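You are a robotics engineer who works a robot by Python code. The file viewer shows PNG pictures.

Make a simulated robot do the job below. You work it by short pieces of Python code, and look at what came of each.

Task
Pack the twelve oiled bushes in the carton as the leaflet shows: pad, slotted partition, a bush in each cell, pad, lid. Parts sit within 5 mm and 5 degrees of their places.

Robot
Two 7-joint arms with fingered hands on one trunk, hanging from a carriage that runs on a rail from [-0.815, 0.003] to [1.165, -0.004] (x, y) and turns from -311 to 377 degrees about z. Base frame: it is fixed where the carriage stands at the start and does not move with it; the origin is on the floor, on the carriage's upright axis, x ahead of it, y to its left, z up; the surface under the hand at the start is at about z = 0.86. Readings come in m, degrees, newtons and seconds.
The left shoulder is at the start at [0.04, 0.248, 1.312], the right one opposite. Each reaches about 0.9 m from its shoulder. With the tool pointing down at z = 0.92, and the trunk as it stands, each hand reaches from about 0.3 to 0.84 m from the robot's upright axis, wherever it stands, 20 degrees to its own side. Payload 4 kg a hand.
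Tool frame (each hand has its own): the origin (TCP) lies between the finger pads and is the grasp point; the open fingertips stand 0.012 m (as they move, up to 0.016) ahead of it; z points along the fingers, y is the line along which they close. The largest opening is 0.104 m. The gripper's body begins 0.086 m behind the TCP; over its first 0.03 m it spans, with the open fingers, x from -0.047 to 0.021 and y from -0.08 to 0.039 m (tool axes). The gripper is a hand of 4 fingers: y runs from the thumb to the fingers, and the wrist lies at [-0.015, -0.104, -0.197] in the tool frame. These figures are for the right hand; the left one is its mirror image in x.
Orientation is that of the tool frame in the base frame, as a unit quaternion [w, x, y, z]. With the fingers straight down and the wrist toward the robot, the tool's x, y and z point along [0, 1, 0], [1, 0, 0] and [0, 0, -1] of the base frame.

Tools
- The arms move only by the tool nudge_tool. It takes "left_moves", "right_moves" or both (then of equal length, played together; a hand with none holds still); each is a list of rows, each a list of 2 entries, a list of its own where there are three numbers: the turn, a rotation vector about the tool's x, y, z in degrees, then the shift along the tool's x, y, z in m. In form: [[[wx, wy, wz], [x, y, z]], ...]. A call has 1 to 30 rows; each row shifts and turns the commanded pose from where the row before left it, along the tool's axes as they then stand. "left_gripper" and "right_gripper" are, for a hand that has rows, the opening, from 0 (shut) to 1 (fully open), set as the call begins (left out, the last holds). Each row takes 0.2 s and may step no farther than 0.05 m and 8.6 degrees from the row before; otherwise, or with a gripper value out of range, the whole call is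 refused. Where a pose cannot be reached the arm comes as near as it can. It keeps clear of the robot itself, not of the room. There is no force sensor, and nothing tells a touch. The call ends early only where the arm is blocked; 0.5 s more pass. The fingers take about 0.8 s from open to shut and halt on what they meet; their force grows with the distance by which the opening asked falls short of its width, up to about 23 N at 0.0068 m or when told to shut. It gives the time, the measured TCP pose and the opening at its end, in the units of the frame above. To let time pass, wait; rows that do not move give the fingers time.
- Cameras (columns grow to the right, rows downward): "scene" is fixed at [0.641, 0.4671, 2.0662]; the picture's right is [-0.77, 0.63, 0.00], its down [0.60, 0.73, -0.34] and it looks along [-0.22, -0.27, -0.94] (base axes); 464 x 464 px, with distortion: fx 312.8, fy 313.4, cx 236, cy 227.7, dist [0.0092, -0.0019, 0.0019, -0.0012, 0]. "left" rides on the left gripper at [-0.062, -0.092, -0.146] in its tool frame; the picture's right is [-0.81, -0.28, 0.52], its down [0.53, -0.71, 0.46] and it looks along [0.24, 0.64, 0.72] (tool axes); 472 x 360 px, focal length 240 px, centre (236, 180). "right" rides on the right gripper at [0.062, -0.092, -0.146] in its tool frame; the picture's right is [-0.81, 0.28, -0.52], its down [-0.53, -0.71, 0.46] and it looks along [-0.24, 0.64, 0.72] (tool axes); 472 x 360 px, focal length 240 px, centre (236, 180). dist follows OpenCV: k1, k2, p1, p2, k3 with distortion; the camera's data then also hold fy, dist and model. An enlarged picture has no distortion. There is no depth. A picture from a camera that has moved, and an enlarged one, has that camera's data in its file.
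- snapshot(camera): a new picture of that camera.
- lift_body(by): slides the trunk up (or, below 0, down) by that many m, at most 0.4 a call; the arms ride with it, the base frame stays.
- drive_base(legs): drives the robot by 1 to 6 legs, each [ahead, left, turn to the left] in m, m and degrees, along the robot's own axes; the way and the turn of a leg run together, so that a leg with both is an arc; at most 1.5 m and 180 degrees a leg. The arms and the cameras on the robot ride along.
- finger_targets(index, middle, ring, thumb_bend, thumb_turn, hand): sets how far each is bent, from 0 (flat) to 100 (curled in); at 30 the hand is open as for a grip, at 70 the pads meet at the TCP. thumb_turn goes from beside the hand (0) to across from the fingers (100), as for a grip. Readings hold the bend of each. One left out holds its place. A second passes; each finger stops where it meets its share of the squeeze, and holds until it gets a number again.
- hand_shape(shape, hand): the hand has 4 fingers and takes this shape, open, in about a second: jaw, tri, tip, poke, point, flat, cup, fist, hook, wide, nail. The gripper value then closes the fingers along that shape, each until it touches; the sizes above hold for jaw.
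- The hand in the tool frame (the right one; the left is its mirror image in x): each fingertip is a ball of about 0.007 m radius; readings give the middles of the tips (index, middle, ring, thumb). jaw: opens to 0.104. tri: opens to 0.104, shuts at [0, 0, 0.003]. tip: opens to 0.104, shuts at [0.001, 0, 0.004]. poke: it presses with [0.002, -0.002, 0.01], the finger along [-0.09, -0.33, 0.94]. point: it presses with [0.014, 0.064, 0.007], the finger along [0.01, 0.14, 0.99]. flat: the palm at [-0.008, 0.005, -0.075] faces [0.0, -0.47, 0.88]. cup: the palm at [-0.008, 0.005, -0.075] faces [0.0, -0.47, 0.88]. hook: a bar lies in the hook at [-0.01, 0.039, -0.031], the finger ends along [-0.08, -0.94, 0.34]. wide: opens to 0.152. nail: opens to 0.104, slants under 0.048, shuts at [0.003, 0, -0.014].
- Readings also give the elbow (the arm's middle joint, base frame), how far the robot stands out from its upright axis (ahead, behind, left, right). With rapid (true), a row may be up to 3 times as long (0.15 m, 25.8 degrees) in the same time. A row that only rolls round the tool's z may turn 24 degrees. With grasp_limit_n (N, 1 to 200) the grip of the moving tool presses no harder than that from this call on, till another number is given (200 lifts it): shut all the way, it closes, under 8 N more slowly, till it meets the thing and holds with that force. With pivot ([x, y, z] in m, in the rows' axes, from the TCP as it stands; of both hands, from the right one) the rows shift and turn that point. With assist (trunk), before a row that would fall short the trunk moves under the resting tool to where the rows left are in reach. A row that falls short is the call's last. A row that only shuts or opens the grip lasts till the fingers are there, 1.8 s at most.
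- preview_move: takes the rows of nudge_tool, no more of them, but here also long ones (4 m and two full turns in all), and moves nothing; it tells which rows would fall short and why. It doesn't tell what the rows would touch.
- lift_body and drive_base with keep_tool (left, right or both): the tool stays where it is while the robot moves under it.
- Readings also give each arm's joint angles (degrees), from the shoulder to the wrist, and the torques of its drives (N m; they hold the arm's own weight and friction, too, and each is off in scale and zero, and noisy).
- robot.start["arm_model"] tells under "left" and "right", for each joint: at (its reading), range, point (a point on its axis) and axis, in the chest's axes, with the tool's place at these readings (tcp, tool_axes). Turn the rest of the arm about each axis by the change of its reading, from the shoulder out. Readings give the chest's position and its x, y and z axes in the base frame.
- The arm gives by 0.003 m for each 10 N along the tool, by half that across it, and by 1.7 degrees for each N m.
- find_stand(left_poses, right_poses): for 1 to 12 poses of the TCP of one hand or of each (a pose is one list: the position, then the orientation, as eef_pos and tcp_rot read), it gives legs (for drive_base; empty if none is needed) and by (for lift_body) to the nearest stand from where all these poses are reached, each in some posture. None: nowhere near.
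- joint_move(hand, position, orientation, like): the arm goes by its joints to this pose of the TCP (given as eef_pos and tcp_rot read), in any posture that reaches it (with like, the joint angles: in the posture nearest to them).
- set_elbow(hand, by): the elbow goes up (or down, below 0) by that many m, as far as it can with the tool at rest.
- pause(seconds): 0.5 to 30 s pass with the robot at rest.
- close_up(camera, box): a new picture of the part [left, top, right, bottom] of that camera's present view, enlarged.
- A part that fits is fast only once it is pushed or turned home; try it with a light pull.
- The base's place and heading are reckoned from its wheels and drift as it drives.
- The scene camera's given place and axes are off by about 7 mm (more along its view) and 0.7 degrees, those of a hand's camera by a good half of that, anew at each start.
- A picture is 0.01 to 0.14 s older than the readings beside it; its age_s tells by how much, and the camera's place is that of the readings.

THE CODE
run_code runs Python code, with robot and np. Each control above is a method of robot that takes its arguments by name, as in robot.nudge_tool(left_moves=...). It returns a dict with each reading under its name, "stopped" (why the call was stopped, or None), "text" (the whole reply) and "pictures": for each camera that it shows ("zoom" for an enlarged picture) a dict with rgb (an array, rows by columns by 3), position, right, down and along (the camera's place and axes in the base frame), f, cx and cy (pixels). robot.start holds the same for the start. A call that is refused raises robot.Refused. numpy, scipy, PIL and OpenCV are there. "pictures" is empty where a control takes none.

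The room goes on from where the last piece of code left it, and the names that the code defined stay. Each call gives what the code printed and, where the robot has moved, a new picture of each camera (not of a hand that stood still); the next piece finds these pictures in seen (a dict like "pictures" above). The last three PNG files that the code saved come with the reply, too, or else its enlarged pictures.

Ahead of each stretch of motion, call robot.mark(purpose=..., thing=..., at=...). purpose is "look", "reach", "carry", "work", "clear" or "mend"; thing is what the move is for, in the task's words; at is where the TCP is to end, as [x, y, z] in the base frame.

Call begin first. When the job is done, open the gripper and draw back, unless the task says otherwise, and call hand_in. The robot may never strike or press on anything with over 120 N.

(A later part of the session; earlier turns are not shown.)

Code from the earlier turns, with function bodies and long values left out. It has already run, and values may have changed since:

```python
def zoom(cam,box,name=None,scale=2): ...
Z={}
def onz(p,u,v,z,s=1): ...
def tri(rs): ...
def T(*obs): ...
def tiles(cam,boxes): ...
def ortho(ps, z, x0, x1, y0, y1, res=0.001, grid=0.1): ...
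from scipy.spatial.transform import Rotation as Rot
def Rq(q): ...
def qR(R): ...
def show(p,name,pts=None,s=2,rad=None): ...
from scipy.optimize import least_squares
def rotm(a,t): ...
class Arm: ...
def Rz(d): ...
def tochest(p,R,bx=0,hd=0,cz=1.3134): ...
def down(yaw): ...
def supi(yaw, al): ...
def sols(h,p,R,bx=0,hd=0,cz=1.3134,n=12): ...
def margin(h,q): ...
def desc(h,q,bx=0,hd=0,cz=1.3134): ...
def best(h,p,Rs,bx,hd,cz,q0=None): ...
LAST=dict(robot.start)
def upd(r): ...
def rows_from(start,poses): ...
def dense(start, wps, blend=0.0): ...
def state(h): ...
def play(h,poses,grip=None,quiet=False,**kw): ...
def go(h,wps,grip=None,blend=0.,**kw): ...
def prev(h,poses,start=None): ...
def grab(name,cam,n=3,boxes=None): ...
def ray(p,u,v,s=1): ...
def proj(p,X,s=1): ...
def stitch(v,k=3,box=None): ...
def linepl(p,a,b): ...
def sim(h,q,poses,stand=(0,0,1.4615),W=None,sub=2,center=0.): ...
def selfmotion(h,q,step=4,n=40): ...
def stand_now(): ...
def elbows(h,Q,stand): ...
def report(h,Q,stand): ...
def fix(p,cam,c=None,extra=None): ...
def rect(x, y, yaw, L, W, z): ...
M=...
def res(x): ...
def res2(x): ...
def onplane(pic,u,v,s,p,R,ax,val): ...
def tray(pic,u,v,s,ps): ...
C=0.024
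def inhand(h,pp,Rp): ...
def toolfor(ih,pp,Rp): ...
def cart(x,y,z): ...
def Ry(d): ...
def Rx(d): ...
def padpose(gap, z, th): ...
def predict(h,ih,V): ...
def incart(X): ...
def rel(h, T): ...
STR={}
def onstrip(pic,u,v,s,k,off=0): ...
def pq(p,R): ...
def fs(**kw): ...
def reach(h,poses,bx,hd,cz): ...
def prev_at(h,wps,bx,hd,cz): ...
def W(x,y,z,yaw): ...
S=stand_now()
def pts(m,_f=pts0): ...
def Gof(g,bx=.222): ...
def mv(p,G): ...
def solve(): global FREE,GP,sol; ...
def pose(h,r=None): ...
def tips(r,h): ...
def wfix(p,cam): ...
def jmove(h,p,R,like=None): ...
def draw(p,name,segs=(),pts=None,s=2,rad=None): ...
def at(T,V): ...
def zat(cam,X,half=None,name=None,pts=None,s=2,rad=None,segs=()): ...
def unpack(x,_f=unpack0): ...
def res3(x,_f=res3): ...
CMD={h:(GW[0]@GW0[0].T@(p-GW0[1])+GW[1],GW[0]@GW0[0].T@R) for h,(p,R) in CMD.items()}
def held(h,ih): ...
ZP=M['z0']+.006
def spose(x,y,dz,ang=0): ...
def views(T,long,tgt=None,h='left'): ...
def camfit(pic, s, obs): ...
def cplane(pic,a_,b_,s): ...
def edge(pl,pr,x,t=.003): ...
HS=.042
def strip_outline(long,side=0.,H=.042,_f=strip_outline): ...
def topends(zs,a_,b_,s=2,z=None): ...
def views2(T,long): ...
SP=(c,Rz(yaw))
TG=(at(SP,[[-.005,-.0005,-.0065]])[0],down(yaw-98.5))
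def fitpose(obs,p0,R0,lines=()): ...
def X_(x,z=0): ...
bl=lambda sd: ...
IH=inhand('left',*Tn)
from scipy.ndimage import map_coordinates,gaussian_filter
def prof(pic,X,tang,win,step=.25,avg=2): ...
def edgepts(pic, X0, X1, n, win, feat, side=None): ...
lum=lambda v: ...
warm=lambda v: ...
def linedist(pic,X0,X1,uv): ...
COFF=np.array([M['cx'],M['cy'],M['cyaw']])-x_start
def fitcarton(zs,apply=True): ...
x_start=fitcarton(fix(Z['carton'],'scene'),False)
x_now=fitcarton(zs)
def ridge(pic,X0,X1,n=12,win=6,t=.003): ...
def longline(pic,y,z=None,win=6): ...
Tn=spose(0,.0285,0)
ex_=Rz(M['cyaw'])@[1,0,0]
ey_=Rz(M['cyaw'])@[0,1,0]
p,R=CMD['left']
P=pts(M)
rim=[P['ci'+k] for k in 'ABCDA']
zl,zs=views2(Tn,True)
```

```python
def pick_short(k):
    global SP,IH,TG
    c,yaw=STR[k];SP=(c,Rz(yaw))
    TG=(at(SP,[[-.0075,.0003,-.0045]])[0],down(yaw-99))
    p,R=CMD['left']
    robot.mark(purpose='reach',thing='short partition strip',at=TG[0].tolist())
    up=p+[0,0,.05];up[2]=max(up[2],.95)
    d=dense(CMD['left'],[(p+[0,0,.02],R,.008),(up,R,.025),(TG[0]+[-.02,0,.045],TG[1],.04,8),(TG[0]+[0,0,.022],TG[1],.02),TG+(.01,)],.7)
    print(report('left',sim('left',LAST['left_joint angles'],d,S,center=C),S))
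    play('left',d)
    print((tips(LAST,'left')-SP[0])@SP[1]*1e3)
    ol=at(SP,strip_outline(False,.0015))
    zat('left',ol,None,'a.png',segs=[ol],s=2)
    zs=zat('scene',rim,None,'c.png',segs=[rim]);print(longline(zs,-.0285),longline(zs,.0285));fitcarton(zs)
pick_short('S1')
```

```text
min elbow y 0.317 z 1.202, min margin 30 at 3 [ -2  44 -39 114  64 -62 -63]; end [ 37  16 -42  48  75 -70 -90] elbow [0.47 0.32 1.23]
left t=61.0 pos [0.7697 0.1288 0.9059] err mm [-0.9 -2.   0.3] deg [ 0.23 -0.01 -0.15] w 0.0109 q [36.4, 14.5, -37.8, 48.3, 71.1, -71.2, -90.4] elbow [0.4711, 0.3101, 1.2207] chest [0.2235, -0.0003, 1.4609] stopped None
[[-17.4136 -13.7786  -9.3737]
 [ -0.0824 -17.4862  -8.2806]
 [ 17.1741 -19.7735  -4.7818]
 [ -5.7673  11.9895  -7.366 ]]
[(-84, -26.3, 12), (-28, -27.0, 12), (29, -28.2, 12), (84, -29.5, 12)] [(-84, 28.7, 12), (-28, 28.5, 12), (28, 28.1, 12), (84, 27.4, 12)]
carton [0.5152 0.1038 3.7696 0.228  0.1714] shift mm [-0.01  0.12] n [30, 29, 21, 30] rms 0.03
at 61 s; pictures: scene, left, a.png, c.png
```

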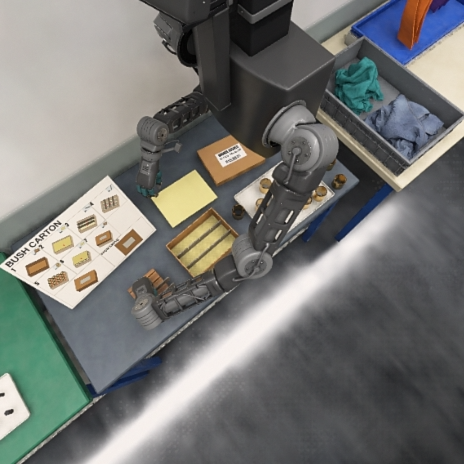

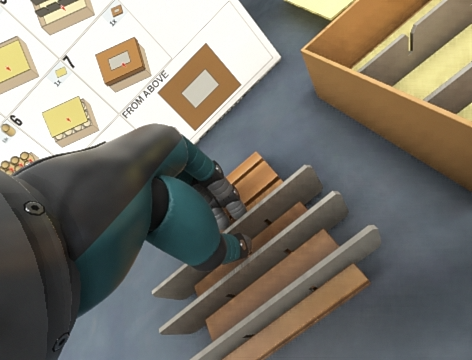

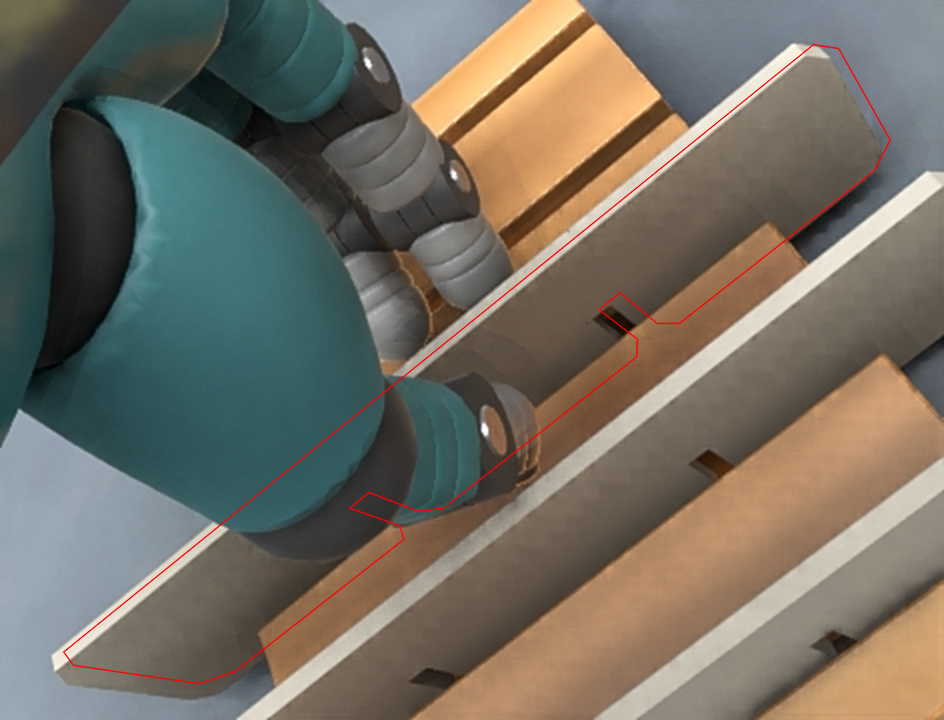

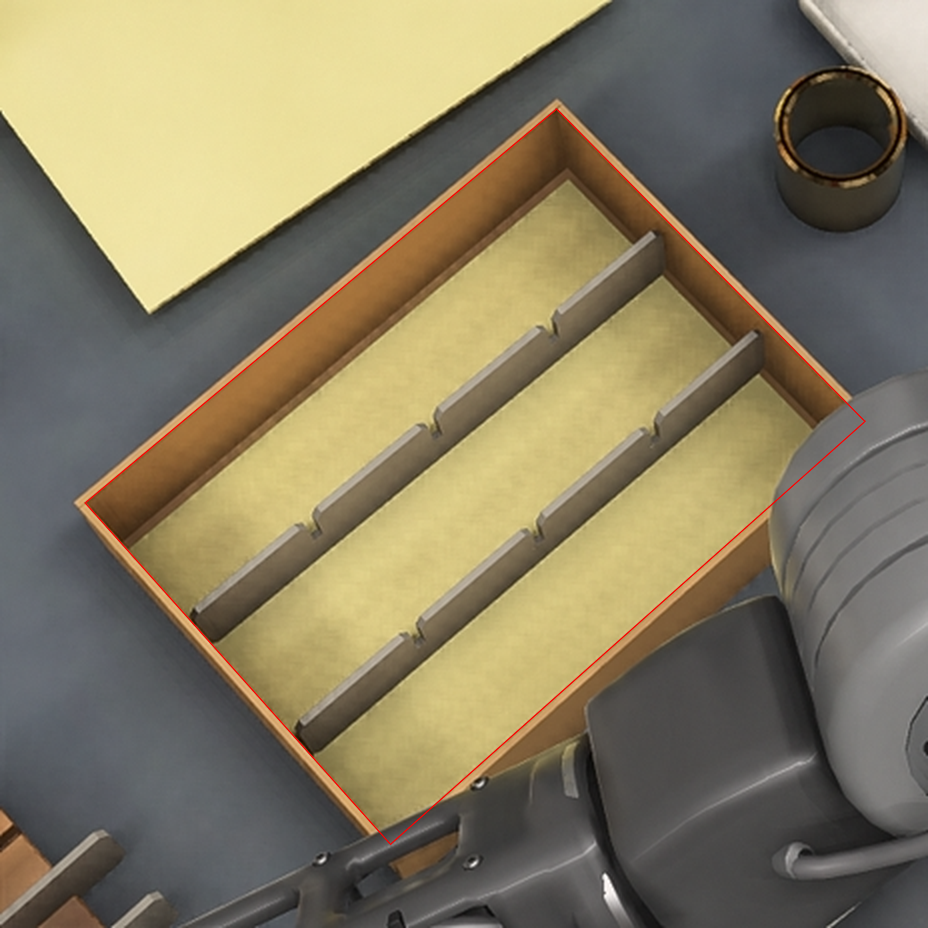

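```python
def slots(pic,y0,y1):
    o=[]
    for c in(-.057,0,.057):
        y=(y0+y1)/2+(y1-y0)*c/.168;xs=np.arange(c-.011,c+.011,.0001);uv=proj(pic,[cart(x,y,ZP+HS) for x in xs])
        v=map_coordinates(gaussian_filter(pic['rgb'][...,2].astype(float),.6),[uv[:,1],uv[:,0]],order=1);g=np.gradient(v)
        a_=xs[np.argmin(np.where(abs(xs-c+.005)<.003,g,0))];b_=xs[np.argmax(np.where(abs(xs-c-.005)<.003,g,0))];o.append((round(a_*1e3,1),round(b_*1e3,1)))
    return o
zs=zat('scene',rim);print(slots(zs,-.0263,-.0295),slots(zs,.0287,.0274))
IHS=(np.array([.0075,-.0025,-.0048]),down(-100.5).T@np.eye(3))
def carry_short(x,dp):
    global IH
    p,R=CMD['left']
    play('left',[(p+dp,R)],grip=0,grasp_limit_n=3);print(LAST['left_fingertips'])
    IH=IHS
    T1=toolfor(IH,*spose(x,0,.070,90));T2=toolfor(IH,*spose(x,0,.060,90))
    robot.mark(purpose='carry',thing='short partition strip',at=(T2[0]-[0,0,.06]).tolist())
    p,R=CMD['left']
    d=dense(CMD['left'],[(p+[0,0,.024],R,.008),(p+[0,0,.068],R,.025),T1+(.035,7.5),T2+(.01,)],.7)
    print(report('left',sim('left',LAST['left_joint angles'],d,S,center=C),S))
    play('left',d);print(LAST['left_fingertips'])
    return views(held('left',IH),False)
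zl,zr,zs=carry_short(.057,[.0025,.002,0])
```

```text
[(np.float64(-61.7), np.float64(-52.1)), (np.float64(-5.1), np.float64(5.2)), (np.float64(52.1), np.float64(62.2))] [(np.float64(-63.4), np.float64(-52.9)), (np.float64(-6.2), np.float64(3.9)), (np.float64(50.9), np.float64(60.7))]
left t=61.7 pos [0.772  0.1305 0.9041] err mm [-1.1 -2.3 -1.5] deg [ 0.23 -0.01 -0.15] w 0.0 q [36.9, 14.2, -37.6, 47.1, 71.3, -71.2, -91.0] elbow [0.4718, 0.3091, 1.2216] chest [0.2235, -0.0004, 1.461] stopped None
[[-0.0063, 0.0071, 0.0053], [0.0108, 0.0063, 0.0038], [0.0281, 0.0064, 0.0001], [-0.0013, -0.0097, 0.0039]]
min elbow y 0.313 z 1.158, min margin 22 at 17 [-19  18 -32 122 -15 -64  33]; end [-19  18 -32 121 -15 -64  33] elbow [0.19 0.33 1.16]
left t=65.9 pos [0.5728 0.0987 0.9618] err mm [-0.9 -1.1 -2. ] deg [-0.07  0.25 -0.18] w 0.0 q [-21.7, 13.2, -28.1, 120.9, -15.1, -62.3, 27.0] elbow [0.1691, 0.3085, 1.1571] chest [0.2235, -0.0003, 1.4611] stopped None
[[-0.0068, 0.0064, 0.0045], [0.0112, 0.0051, 0.0042], [0.0275, 0.0003, 0.0003], [-0.0012, -0.0091, 0.0032]]
at 66 s; pictures: scene, left, a.png, b.png, c.png
```

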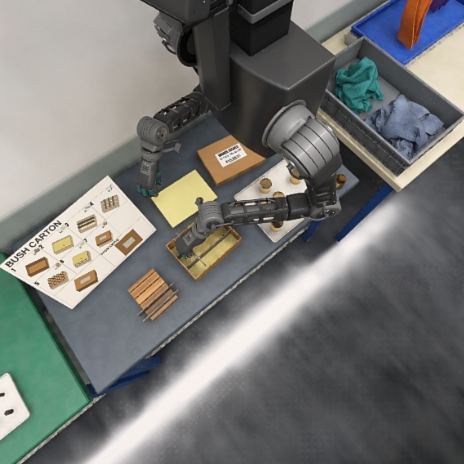

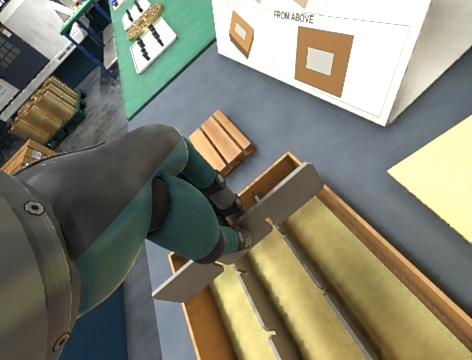

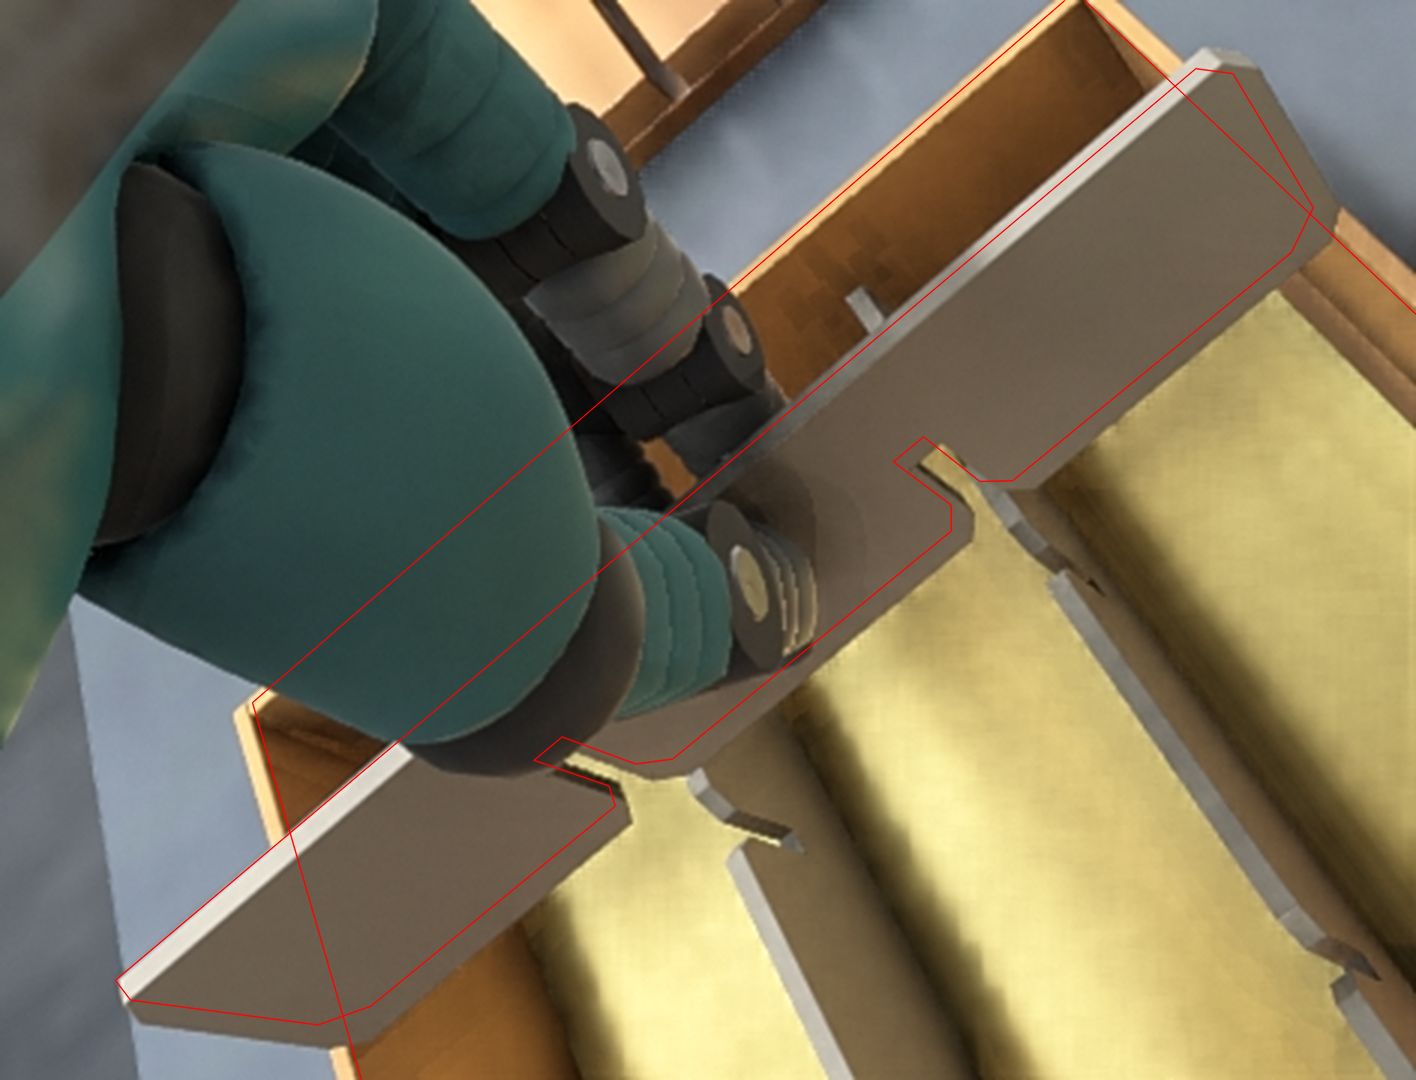

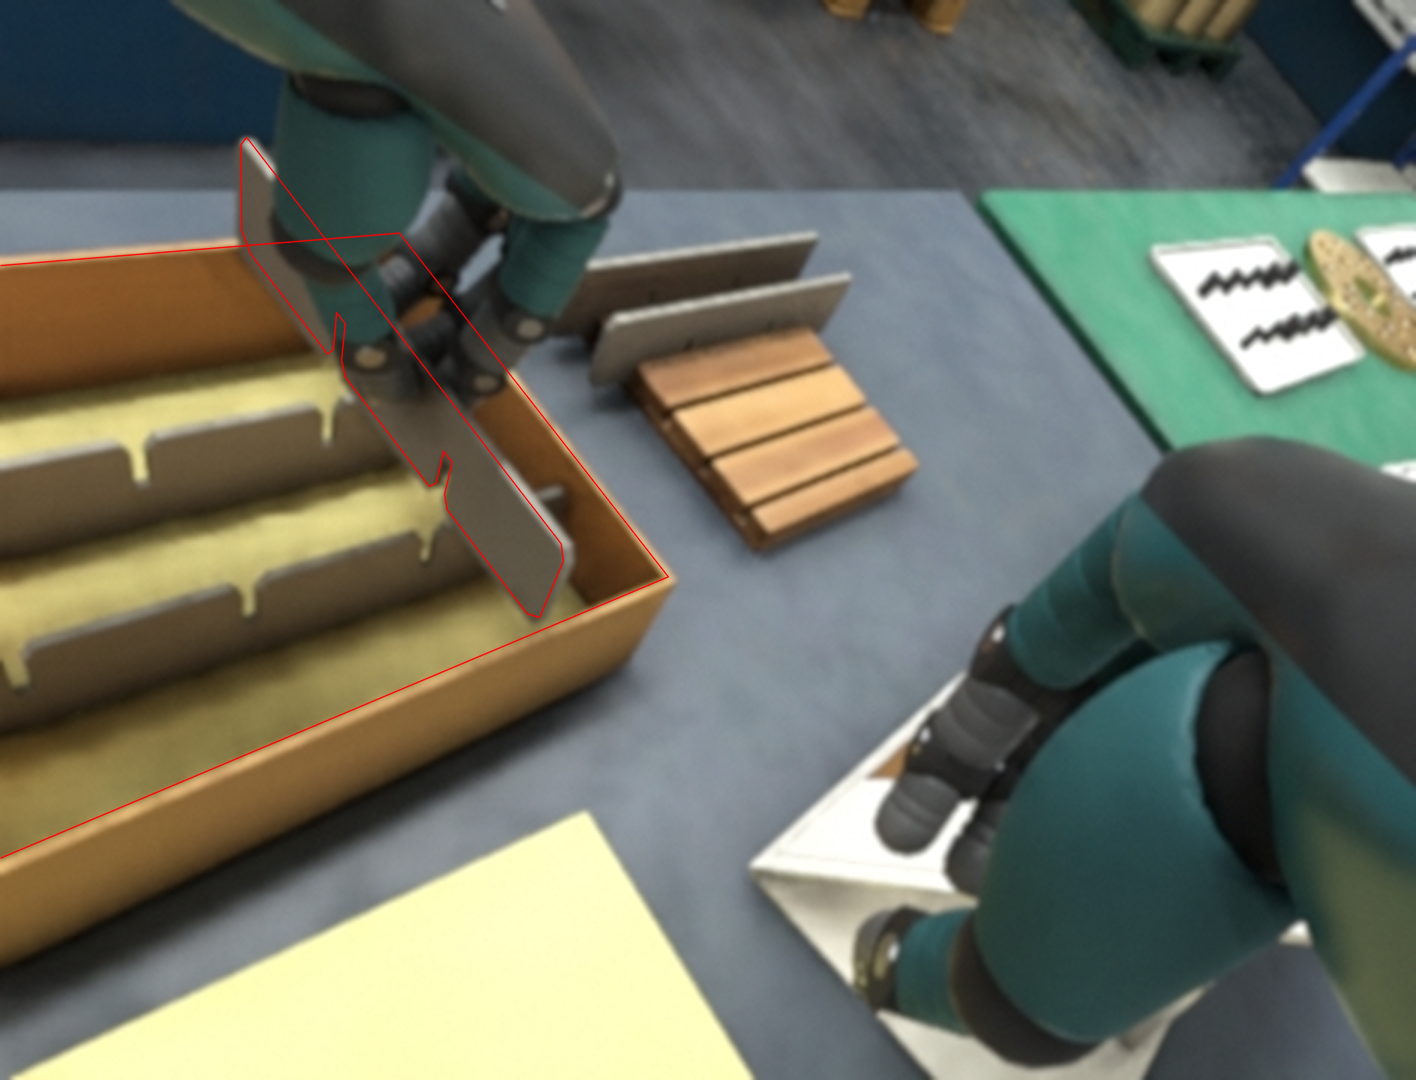

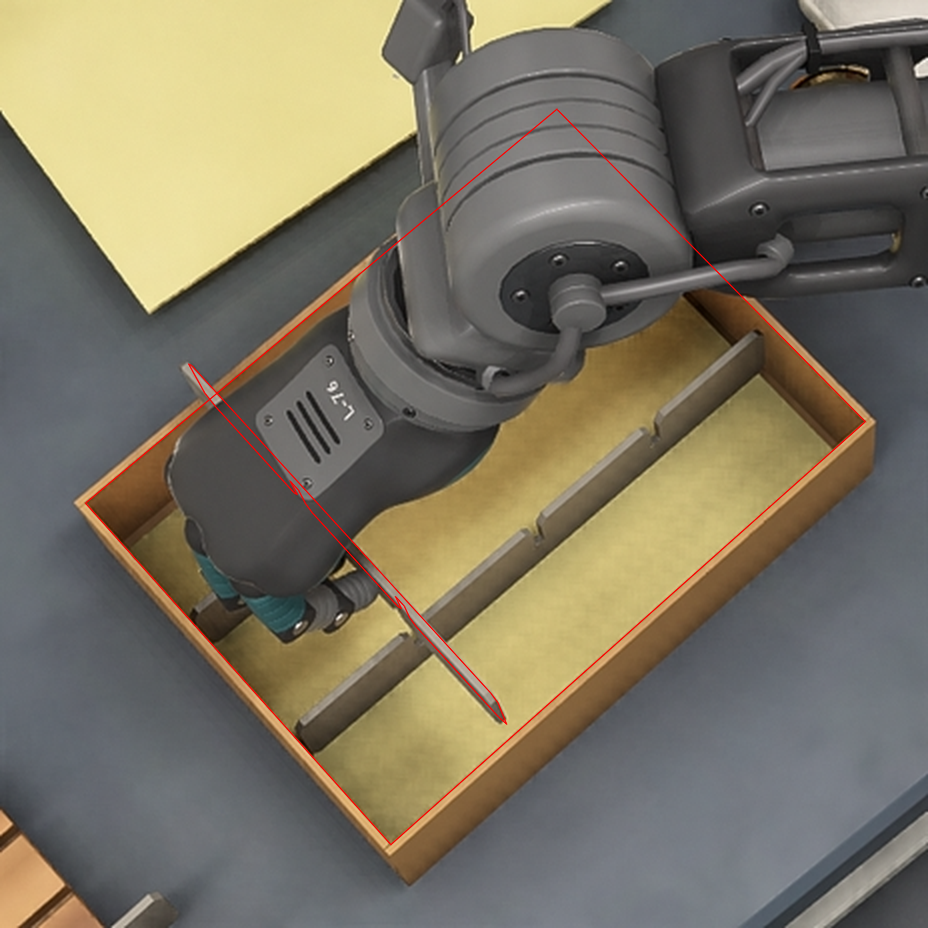

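```python
ZS=ZP+HS
def L1p(x):return cart(x/1e3,-.0277-.0195*x/1e3,ZS)
def L2p(x):return cart(x/1e3,.0282-.0078*x/1e3,ZS)
zl2=camfit(zl,3,[(P['cD'],232,712),(L2p(50.9),738,853),(L2p(60.7),697,776),(L1p(52.1),1060,578),(L1p(5.2),1297,921),(L1p(107.8),855,293)])
F=lambda x,z,sd=1:(x/1e3,sd*.0015,z/1e3)
o=[(zl2,3,X_(-79.5),1210,56),(zl2,3,X_(79.5),122,992),(zl2,3,F(-82.5,-5),1256,64),(zl2,3,F(-82.5,-37),1338,211),(zl2,3,F(-79.5,-42),1330,243),(zl2,3,F(-33.5,-42),1032,489),(zl2,3,F(-23.5,-42),974,537),(zl2,3,F(33.5,-42),632,824),(zl2,3,F(82.5,-5),145,1023),
(zr,3,X_(79.5),247,141),(zr,3,X_(-79.5),567,545),(zr,3,F(-79.5,-42),535,620),(zs,2,X_(-79.5),186,368),(zs,2,X_(79.5),497,706)]
Tn=fitpose(o,*held('left',IH));print(incart(Tn[0]),Rot.from_matrix(Rz(-M['cyaw']-90)@Tn[1]).as_euler('ZYX',degrees=True),incart(at(Tn,[X_(-28.5,-42),X_(28.5,-42)])));IHm=inhand('left',*Tn);print(IHm,incart(held('left',IH)[0]))
print('tips',(tips(LAST,'left')-Tn[0])@Tn[1]*1e3)
zs3=zat('scene',at(Tn,[X_(60,-20)]),20,'a.png',segs=[at(Tn,strip_outline(False))])
```

```text
cam [-1.3  0.1  5.9  0.4  0.2  1.2] [ 0.3 -1.6 -6.1  3.9  4.2 16.8  0.   1.4 -2.2 -4.9  2.2 -4.4]
res [ -0.6   0.4   0.5   0.    0.5   5.4   0.6  -4.1  -0.1  -0.9   2.4  -0.7  -1.7   3.    0.5  -0.8  -4.6   1.4   6.3   3.5   1.   -1.7  -2.5  -0.2  -0.7   4.7
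 -10.4  -7.1]
[[ 0.0587 -0.0009  0.9643]] [0.2029 0.3771 0.8531] [[ 0.0582 -0.0297  0.9225]
 [ 0.058   0.0273  0.9221]]
(array([ 0.0081,  0.    , -0.0025]), array([[ 0.982 , -0.1886,  0.0076],
       [-0.1887, -0.982 ,  0.0092],
       [ 0.0057, -0.0105, -0.9999]])) [[ 0.0561 -0.001   0.9666]]
tips [[-15.8049  -3.5012  -7.0897]
 [  2.115   -5.6169  -6.6648]
 [ 19.0053  -3.9372  -2.6854]
 [ -7.3882  10.6769  -5.8902]]
at 66 s; pictures: a.png
```

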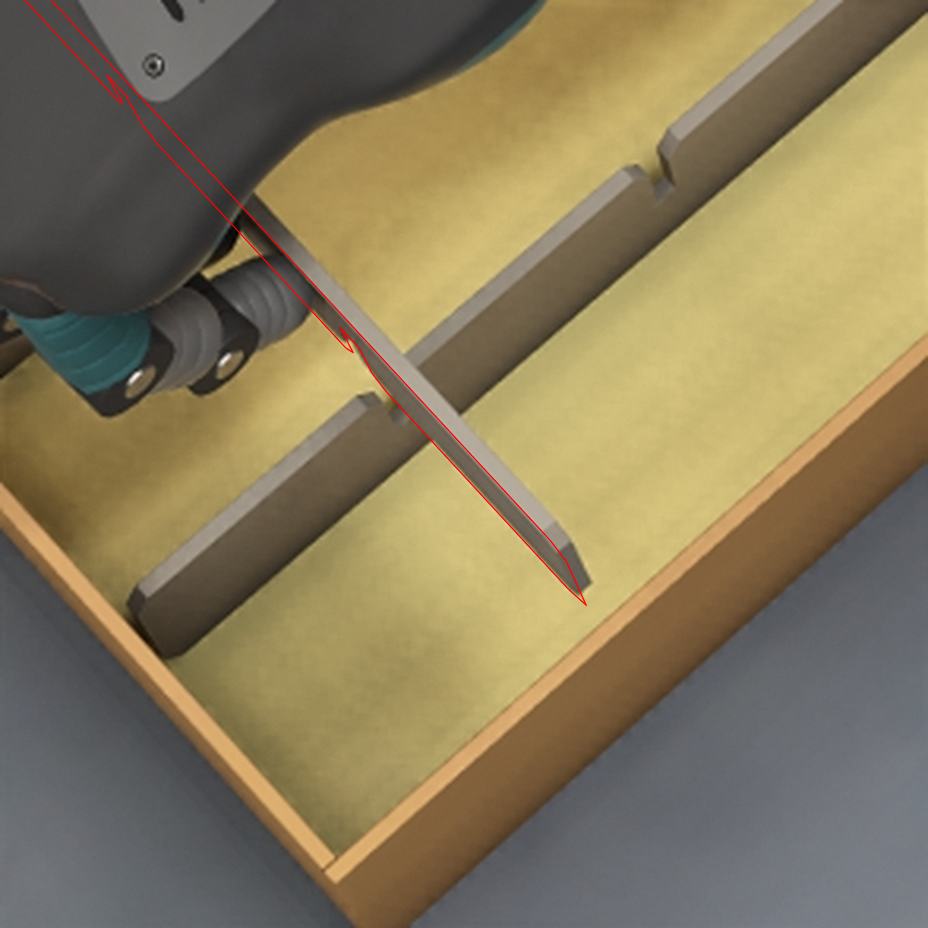

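```python
Tn=held('left',IH)
zr=zat('right',np.vstack([at(Tn,strip_outline(False)),[P['cA'],L1p(0),L2p(0)]]),None,'a.png',s=3)
zs4=zat('scene',at(Tn,[X_(-70,-20)]),20,'b.png')
```

```text
at 66 s; pictures: a.png, b.png
```

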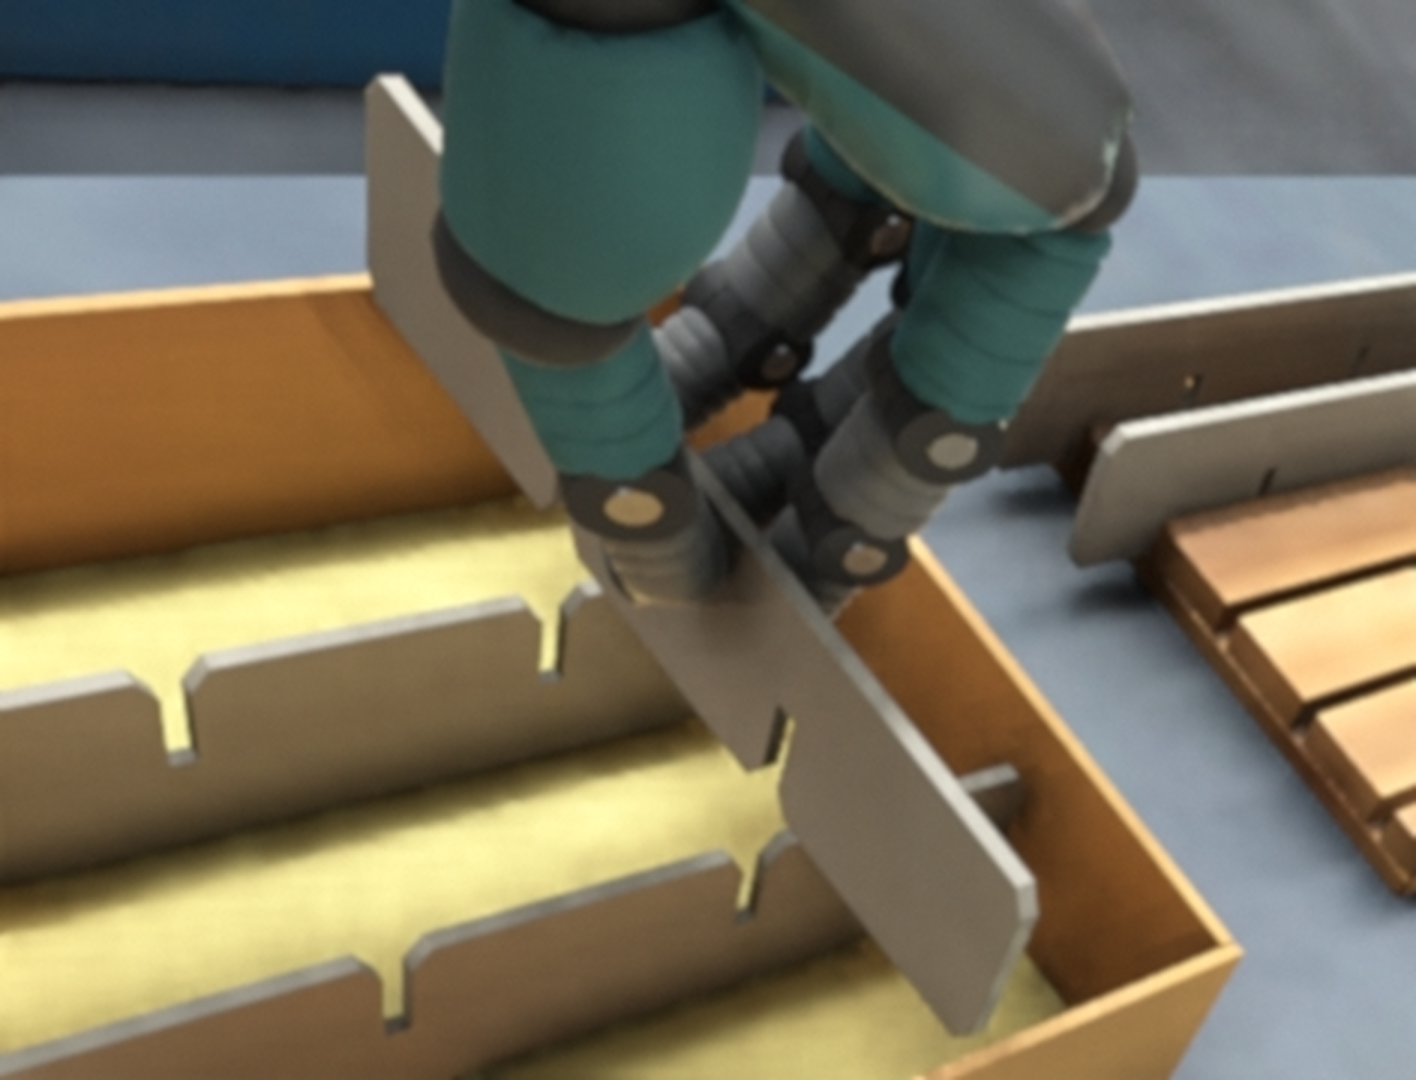

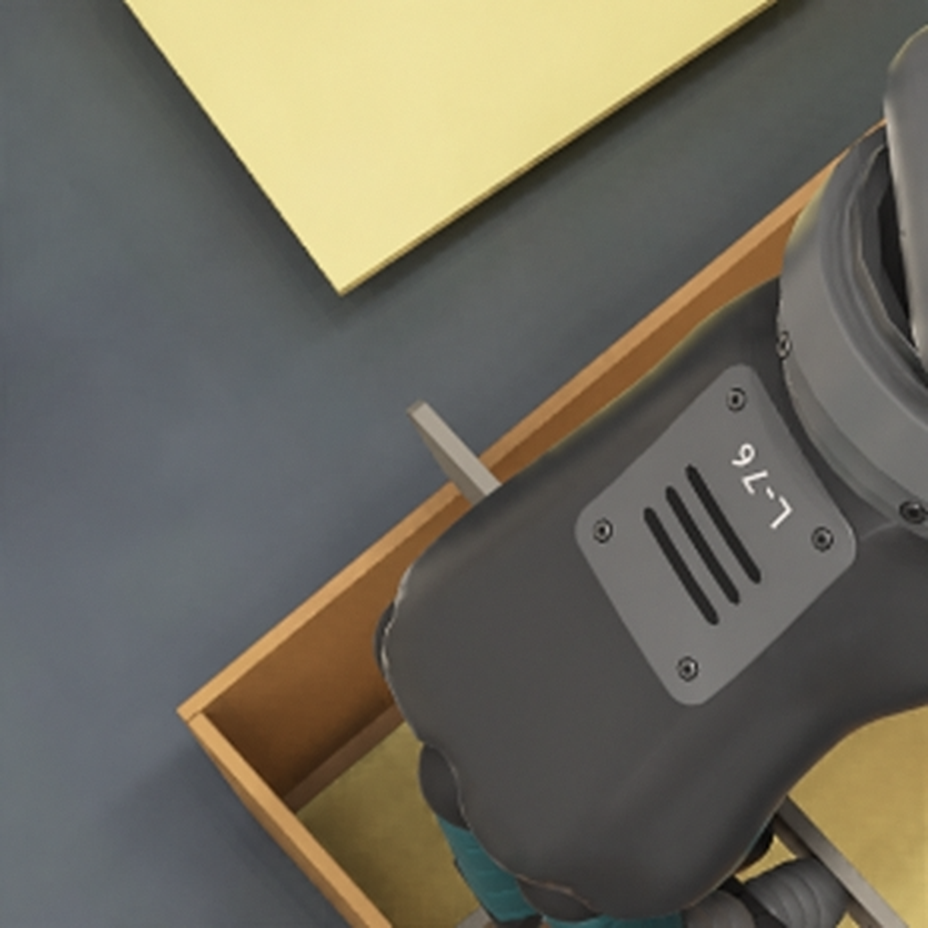

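```python
zr2=camfit(zr,3,[(P['cA'],1241,952),(L2p(-6.2),128,677),(L2p(3.9),204,663),(L2p(50.9),521,602),(L2p(60.7),583,590),(L1p(-5.1),356,962),(L1p(5.2),433,940),(L1p(52.1),725,857),(L1p(62.2),787,838),(L1p(107.8),1013,770)])
RFIX={k:zr2[k] for k in('position','right','down','along')}
o=[(zr2,3,X_(79.5),390,75),(zr2,3,X_(-79.5),1024,884),(zr2,3,F(-79.5,-42),955,1033),(zr2,3,F(-23.5,-42),750,770),(zr2,3,F(33.5,-42),537,503),(zr2,3,X_(-82.5,-5),1028,917),(zs4,2,X_(-79.5),421,408),(zs3,2,X_(79.5),553,530),(zs3,2,X_(82.5,-5),566,549)]
Tn=fitpose(o,*held('left',IH));print(incart(Tn[0]),Rot.from_matrix(Rz(-M['cyaw']-90)@Tn[1]).as_euler('ZYX',degrees=True),incart(at(Tn,[X_(-28.5,-42),X_(28.5,-42)])));IHm=inhand('left',*Tn);print(IHm)
print('tips',(tips(LAST,'left')-Tn[0])@Tn[1]*1e3);print(incart(CMD['left'][0]),incart(pose('left')[0]))
```

```text
cam [ 0.2 -0.6  0.3 -0.2  0.6  4.5] [ 4.1  3.5  0.7  0.5  2.1 -0.5  1.4 -0.6 -2.4  0.1 -0.2 -0.  -2.9  0.3  1.8 -3.3 -3.9 -0.8 -2.8  0.9]
res [-1.3 -0.3 -0.5 -1.9 -1.2 -0.5 -1.1  0.2  6.1  3.8 -0.5 -0.4  0.2  7.2 -4.1 -3.2 -0.9 -0.6]
[[ 0.0578 -0.0016  0.9671]] [ 0.1954 -0.2482  0.2416] [[ 0.0577 -0.03    0.925 ]
 [ 0.0575  0.027   0.9252]]
(array([ 0.0072, -0.0008, -0.0053]), array([[ 0.982 , -0.1886, -0.0051],
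       [-0.1886, -0.982 ,  0.0008],
       [-0.0052,  0.0002, -1.    ]]))
tips [[-15.1625  -4.3826  -9.7312]
 [  2.7609  -6.5012  -9.5246]
 [ 19.6937  -4.8626  -5.7121]
 [ -6.7328   9.7827  -8.4725]]
[[ 0.0581 -0.0078  0.9638]] [[ 0.0571 -0.0089  0.9618]]
at 66 s; pictures: none, as the robot has not moved
```

```python
IH=IHm
def shift(dx,dy,dz,da=0,about=None):
    p,R=CMD['left'];c=held('left',IH)[0] if about is None else about;Q=Rz(da);c=np.array([c[0],c[1],p[2]])
    return c+Q@(p-c)+dx*ex_+dy*ey_+[0,0,dz],Q@R
A1=shift(-.001,.0013,-.002,.3);A2=(A1[0]+[0,0,-.031],A1[1])
go('left',[A1+(.002,),A2+(.008,)],blend=.3)
def rview(X,name,segs=(),half=None,s=3):
    p=zat('right',X,half);p.update(RFIX);p.pop('fl',None);draw(p,name,segs,None,s);return p
Tn=spose(.0567,-.0003,.0255,90)
ol=at(Tn,strip_outline(False));zr=rview(np.vstack([ol,[L1p(20)]]),'b.png',[ol],s=2)
zl=zat('left',ol,None,'a.png',s=2);zs=zat('scene',rim,None,'c.png',segs=[ol,rim]);fitcarton(zs);print(longline(zs,-.0285),longline(zs,.0285))
```

```text
left t=67.6 pos [0.5714 0.1    0.9294] err mm [-1.2 -1.  -1.4] deg [-0.14  0.33 -0.07] w 0.0 q [-22.2, 12.8, -27.8, 115.8, -16.3, -57.1, 28.8] elbow [0.1669, 0.3045, 1.1563] chest [0.2235, -0.0003, 1.4611] stopped None
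carton [0.5152 0.1037 3.763  0.2279 0.1713] shift mm [ 0.01 -0.07] n [24, 8, 30, 30] rms 0.04
[(-79, -27.3, 1), (-29, -29.8, 2), None, (100, -29.8, 3)] [(-84, 28.6, 12), (-29, 28.4, 12), (27, 28.1, 11), (84, 27.6, 12)]
at 68 s; pictures: scene, left, b.png, a.png, c.png
```

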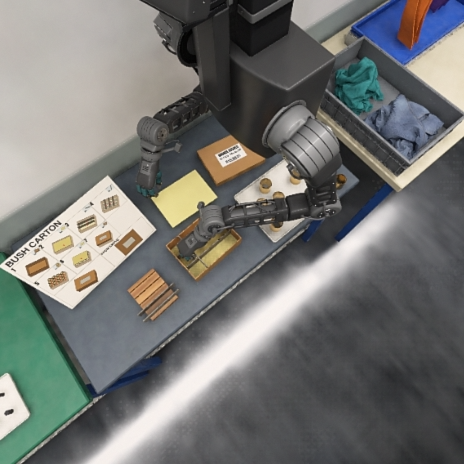

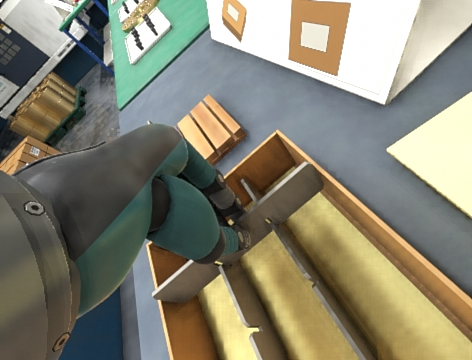

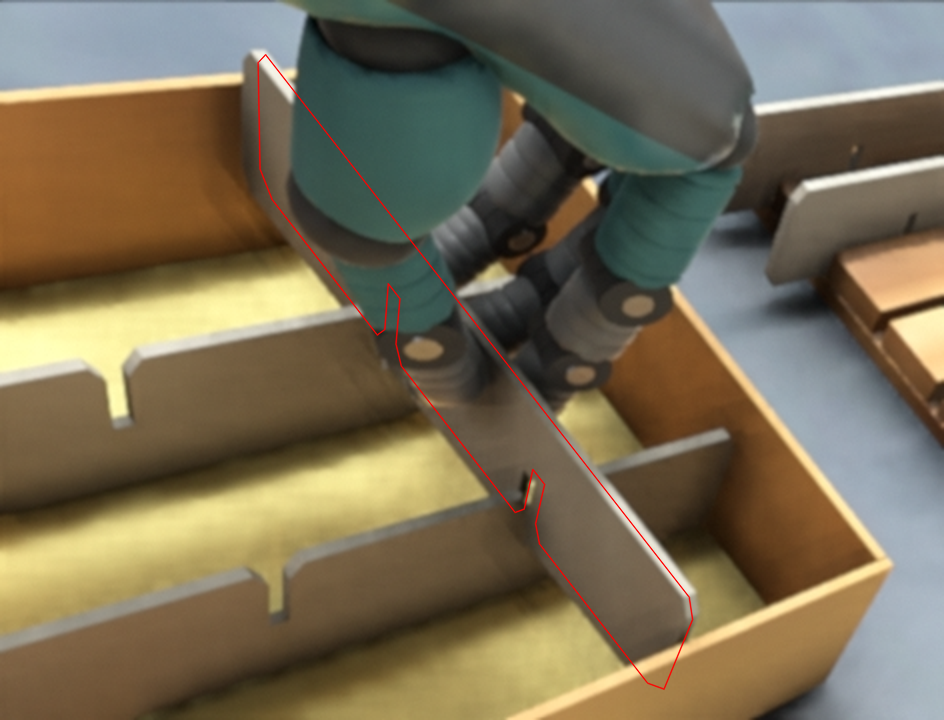

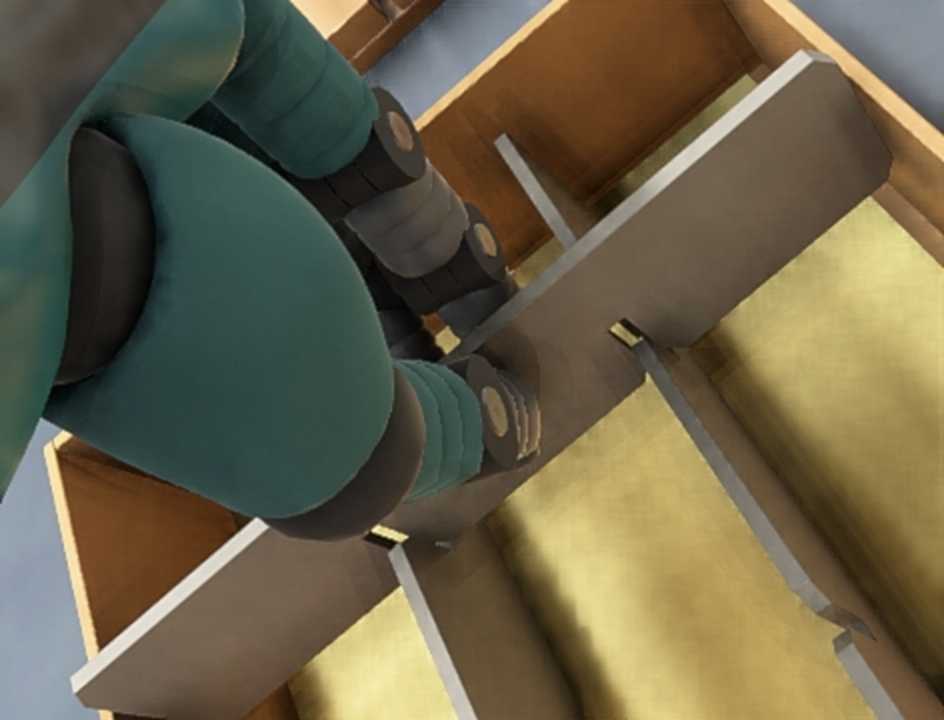

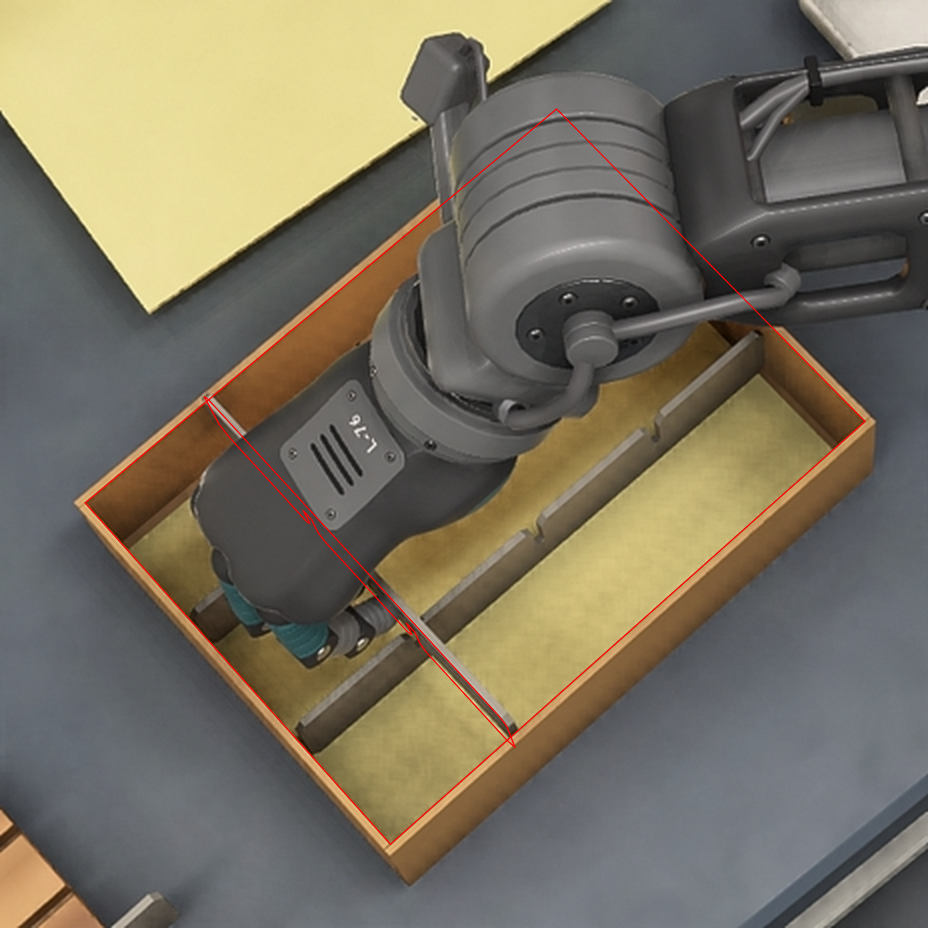

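```python
A3=shift(.0002,.0003,-.026)
go('left',[A3+(.006,)])
Tn=spose(.0567,-.0003,0,90)
ol=at(Tn,strip_outline(False));zr=rview(np.vstack([ol,[L1p(20)]]),'b.png',[ol[:5]],s=2)
zl=zat('left',ol,None,'a.png',s=2);zs=zat('scene',rim,None,'c.png',segs=[ol[:5],rim]);fitcarton(zs);print(longline(zs,-.0285),longline(zs,.0285))
```

```text
left t=68.9 pos [0.5713 0.1014 0.9031] err mm [-1.5  0.1 -1.7] deg [-0.14  0.33 -0.07] w 0.0 q [-21.7, 12.3, -27.6, 111.1, -17.0, -53.2, 29.8] elbow [0.168, 0.3047, 1.1533] chest [0.2235, -0.0003, 1.4611] stopped None
carton [0.5152 0.1037 3.7467 0.228  0.1712] shift mm [-0.01 -0.02] n [23, 6, 30, 29] rms 0.05
[(-79, -29.7, 3), None, None, (100, -29.6, 3)] [(-83, 30.6, 11), (-28, 30.4, 12), (29, 30.1, 12), (86, 29.7, 11)]
at 69 s; pictures: scene, left, b.png, a.png, c.png
```

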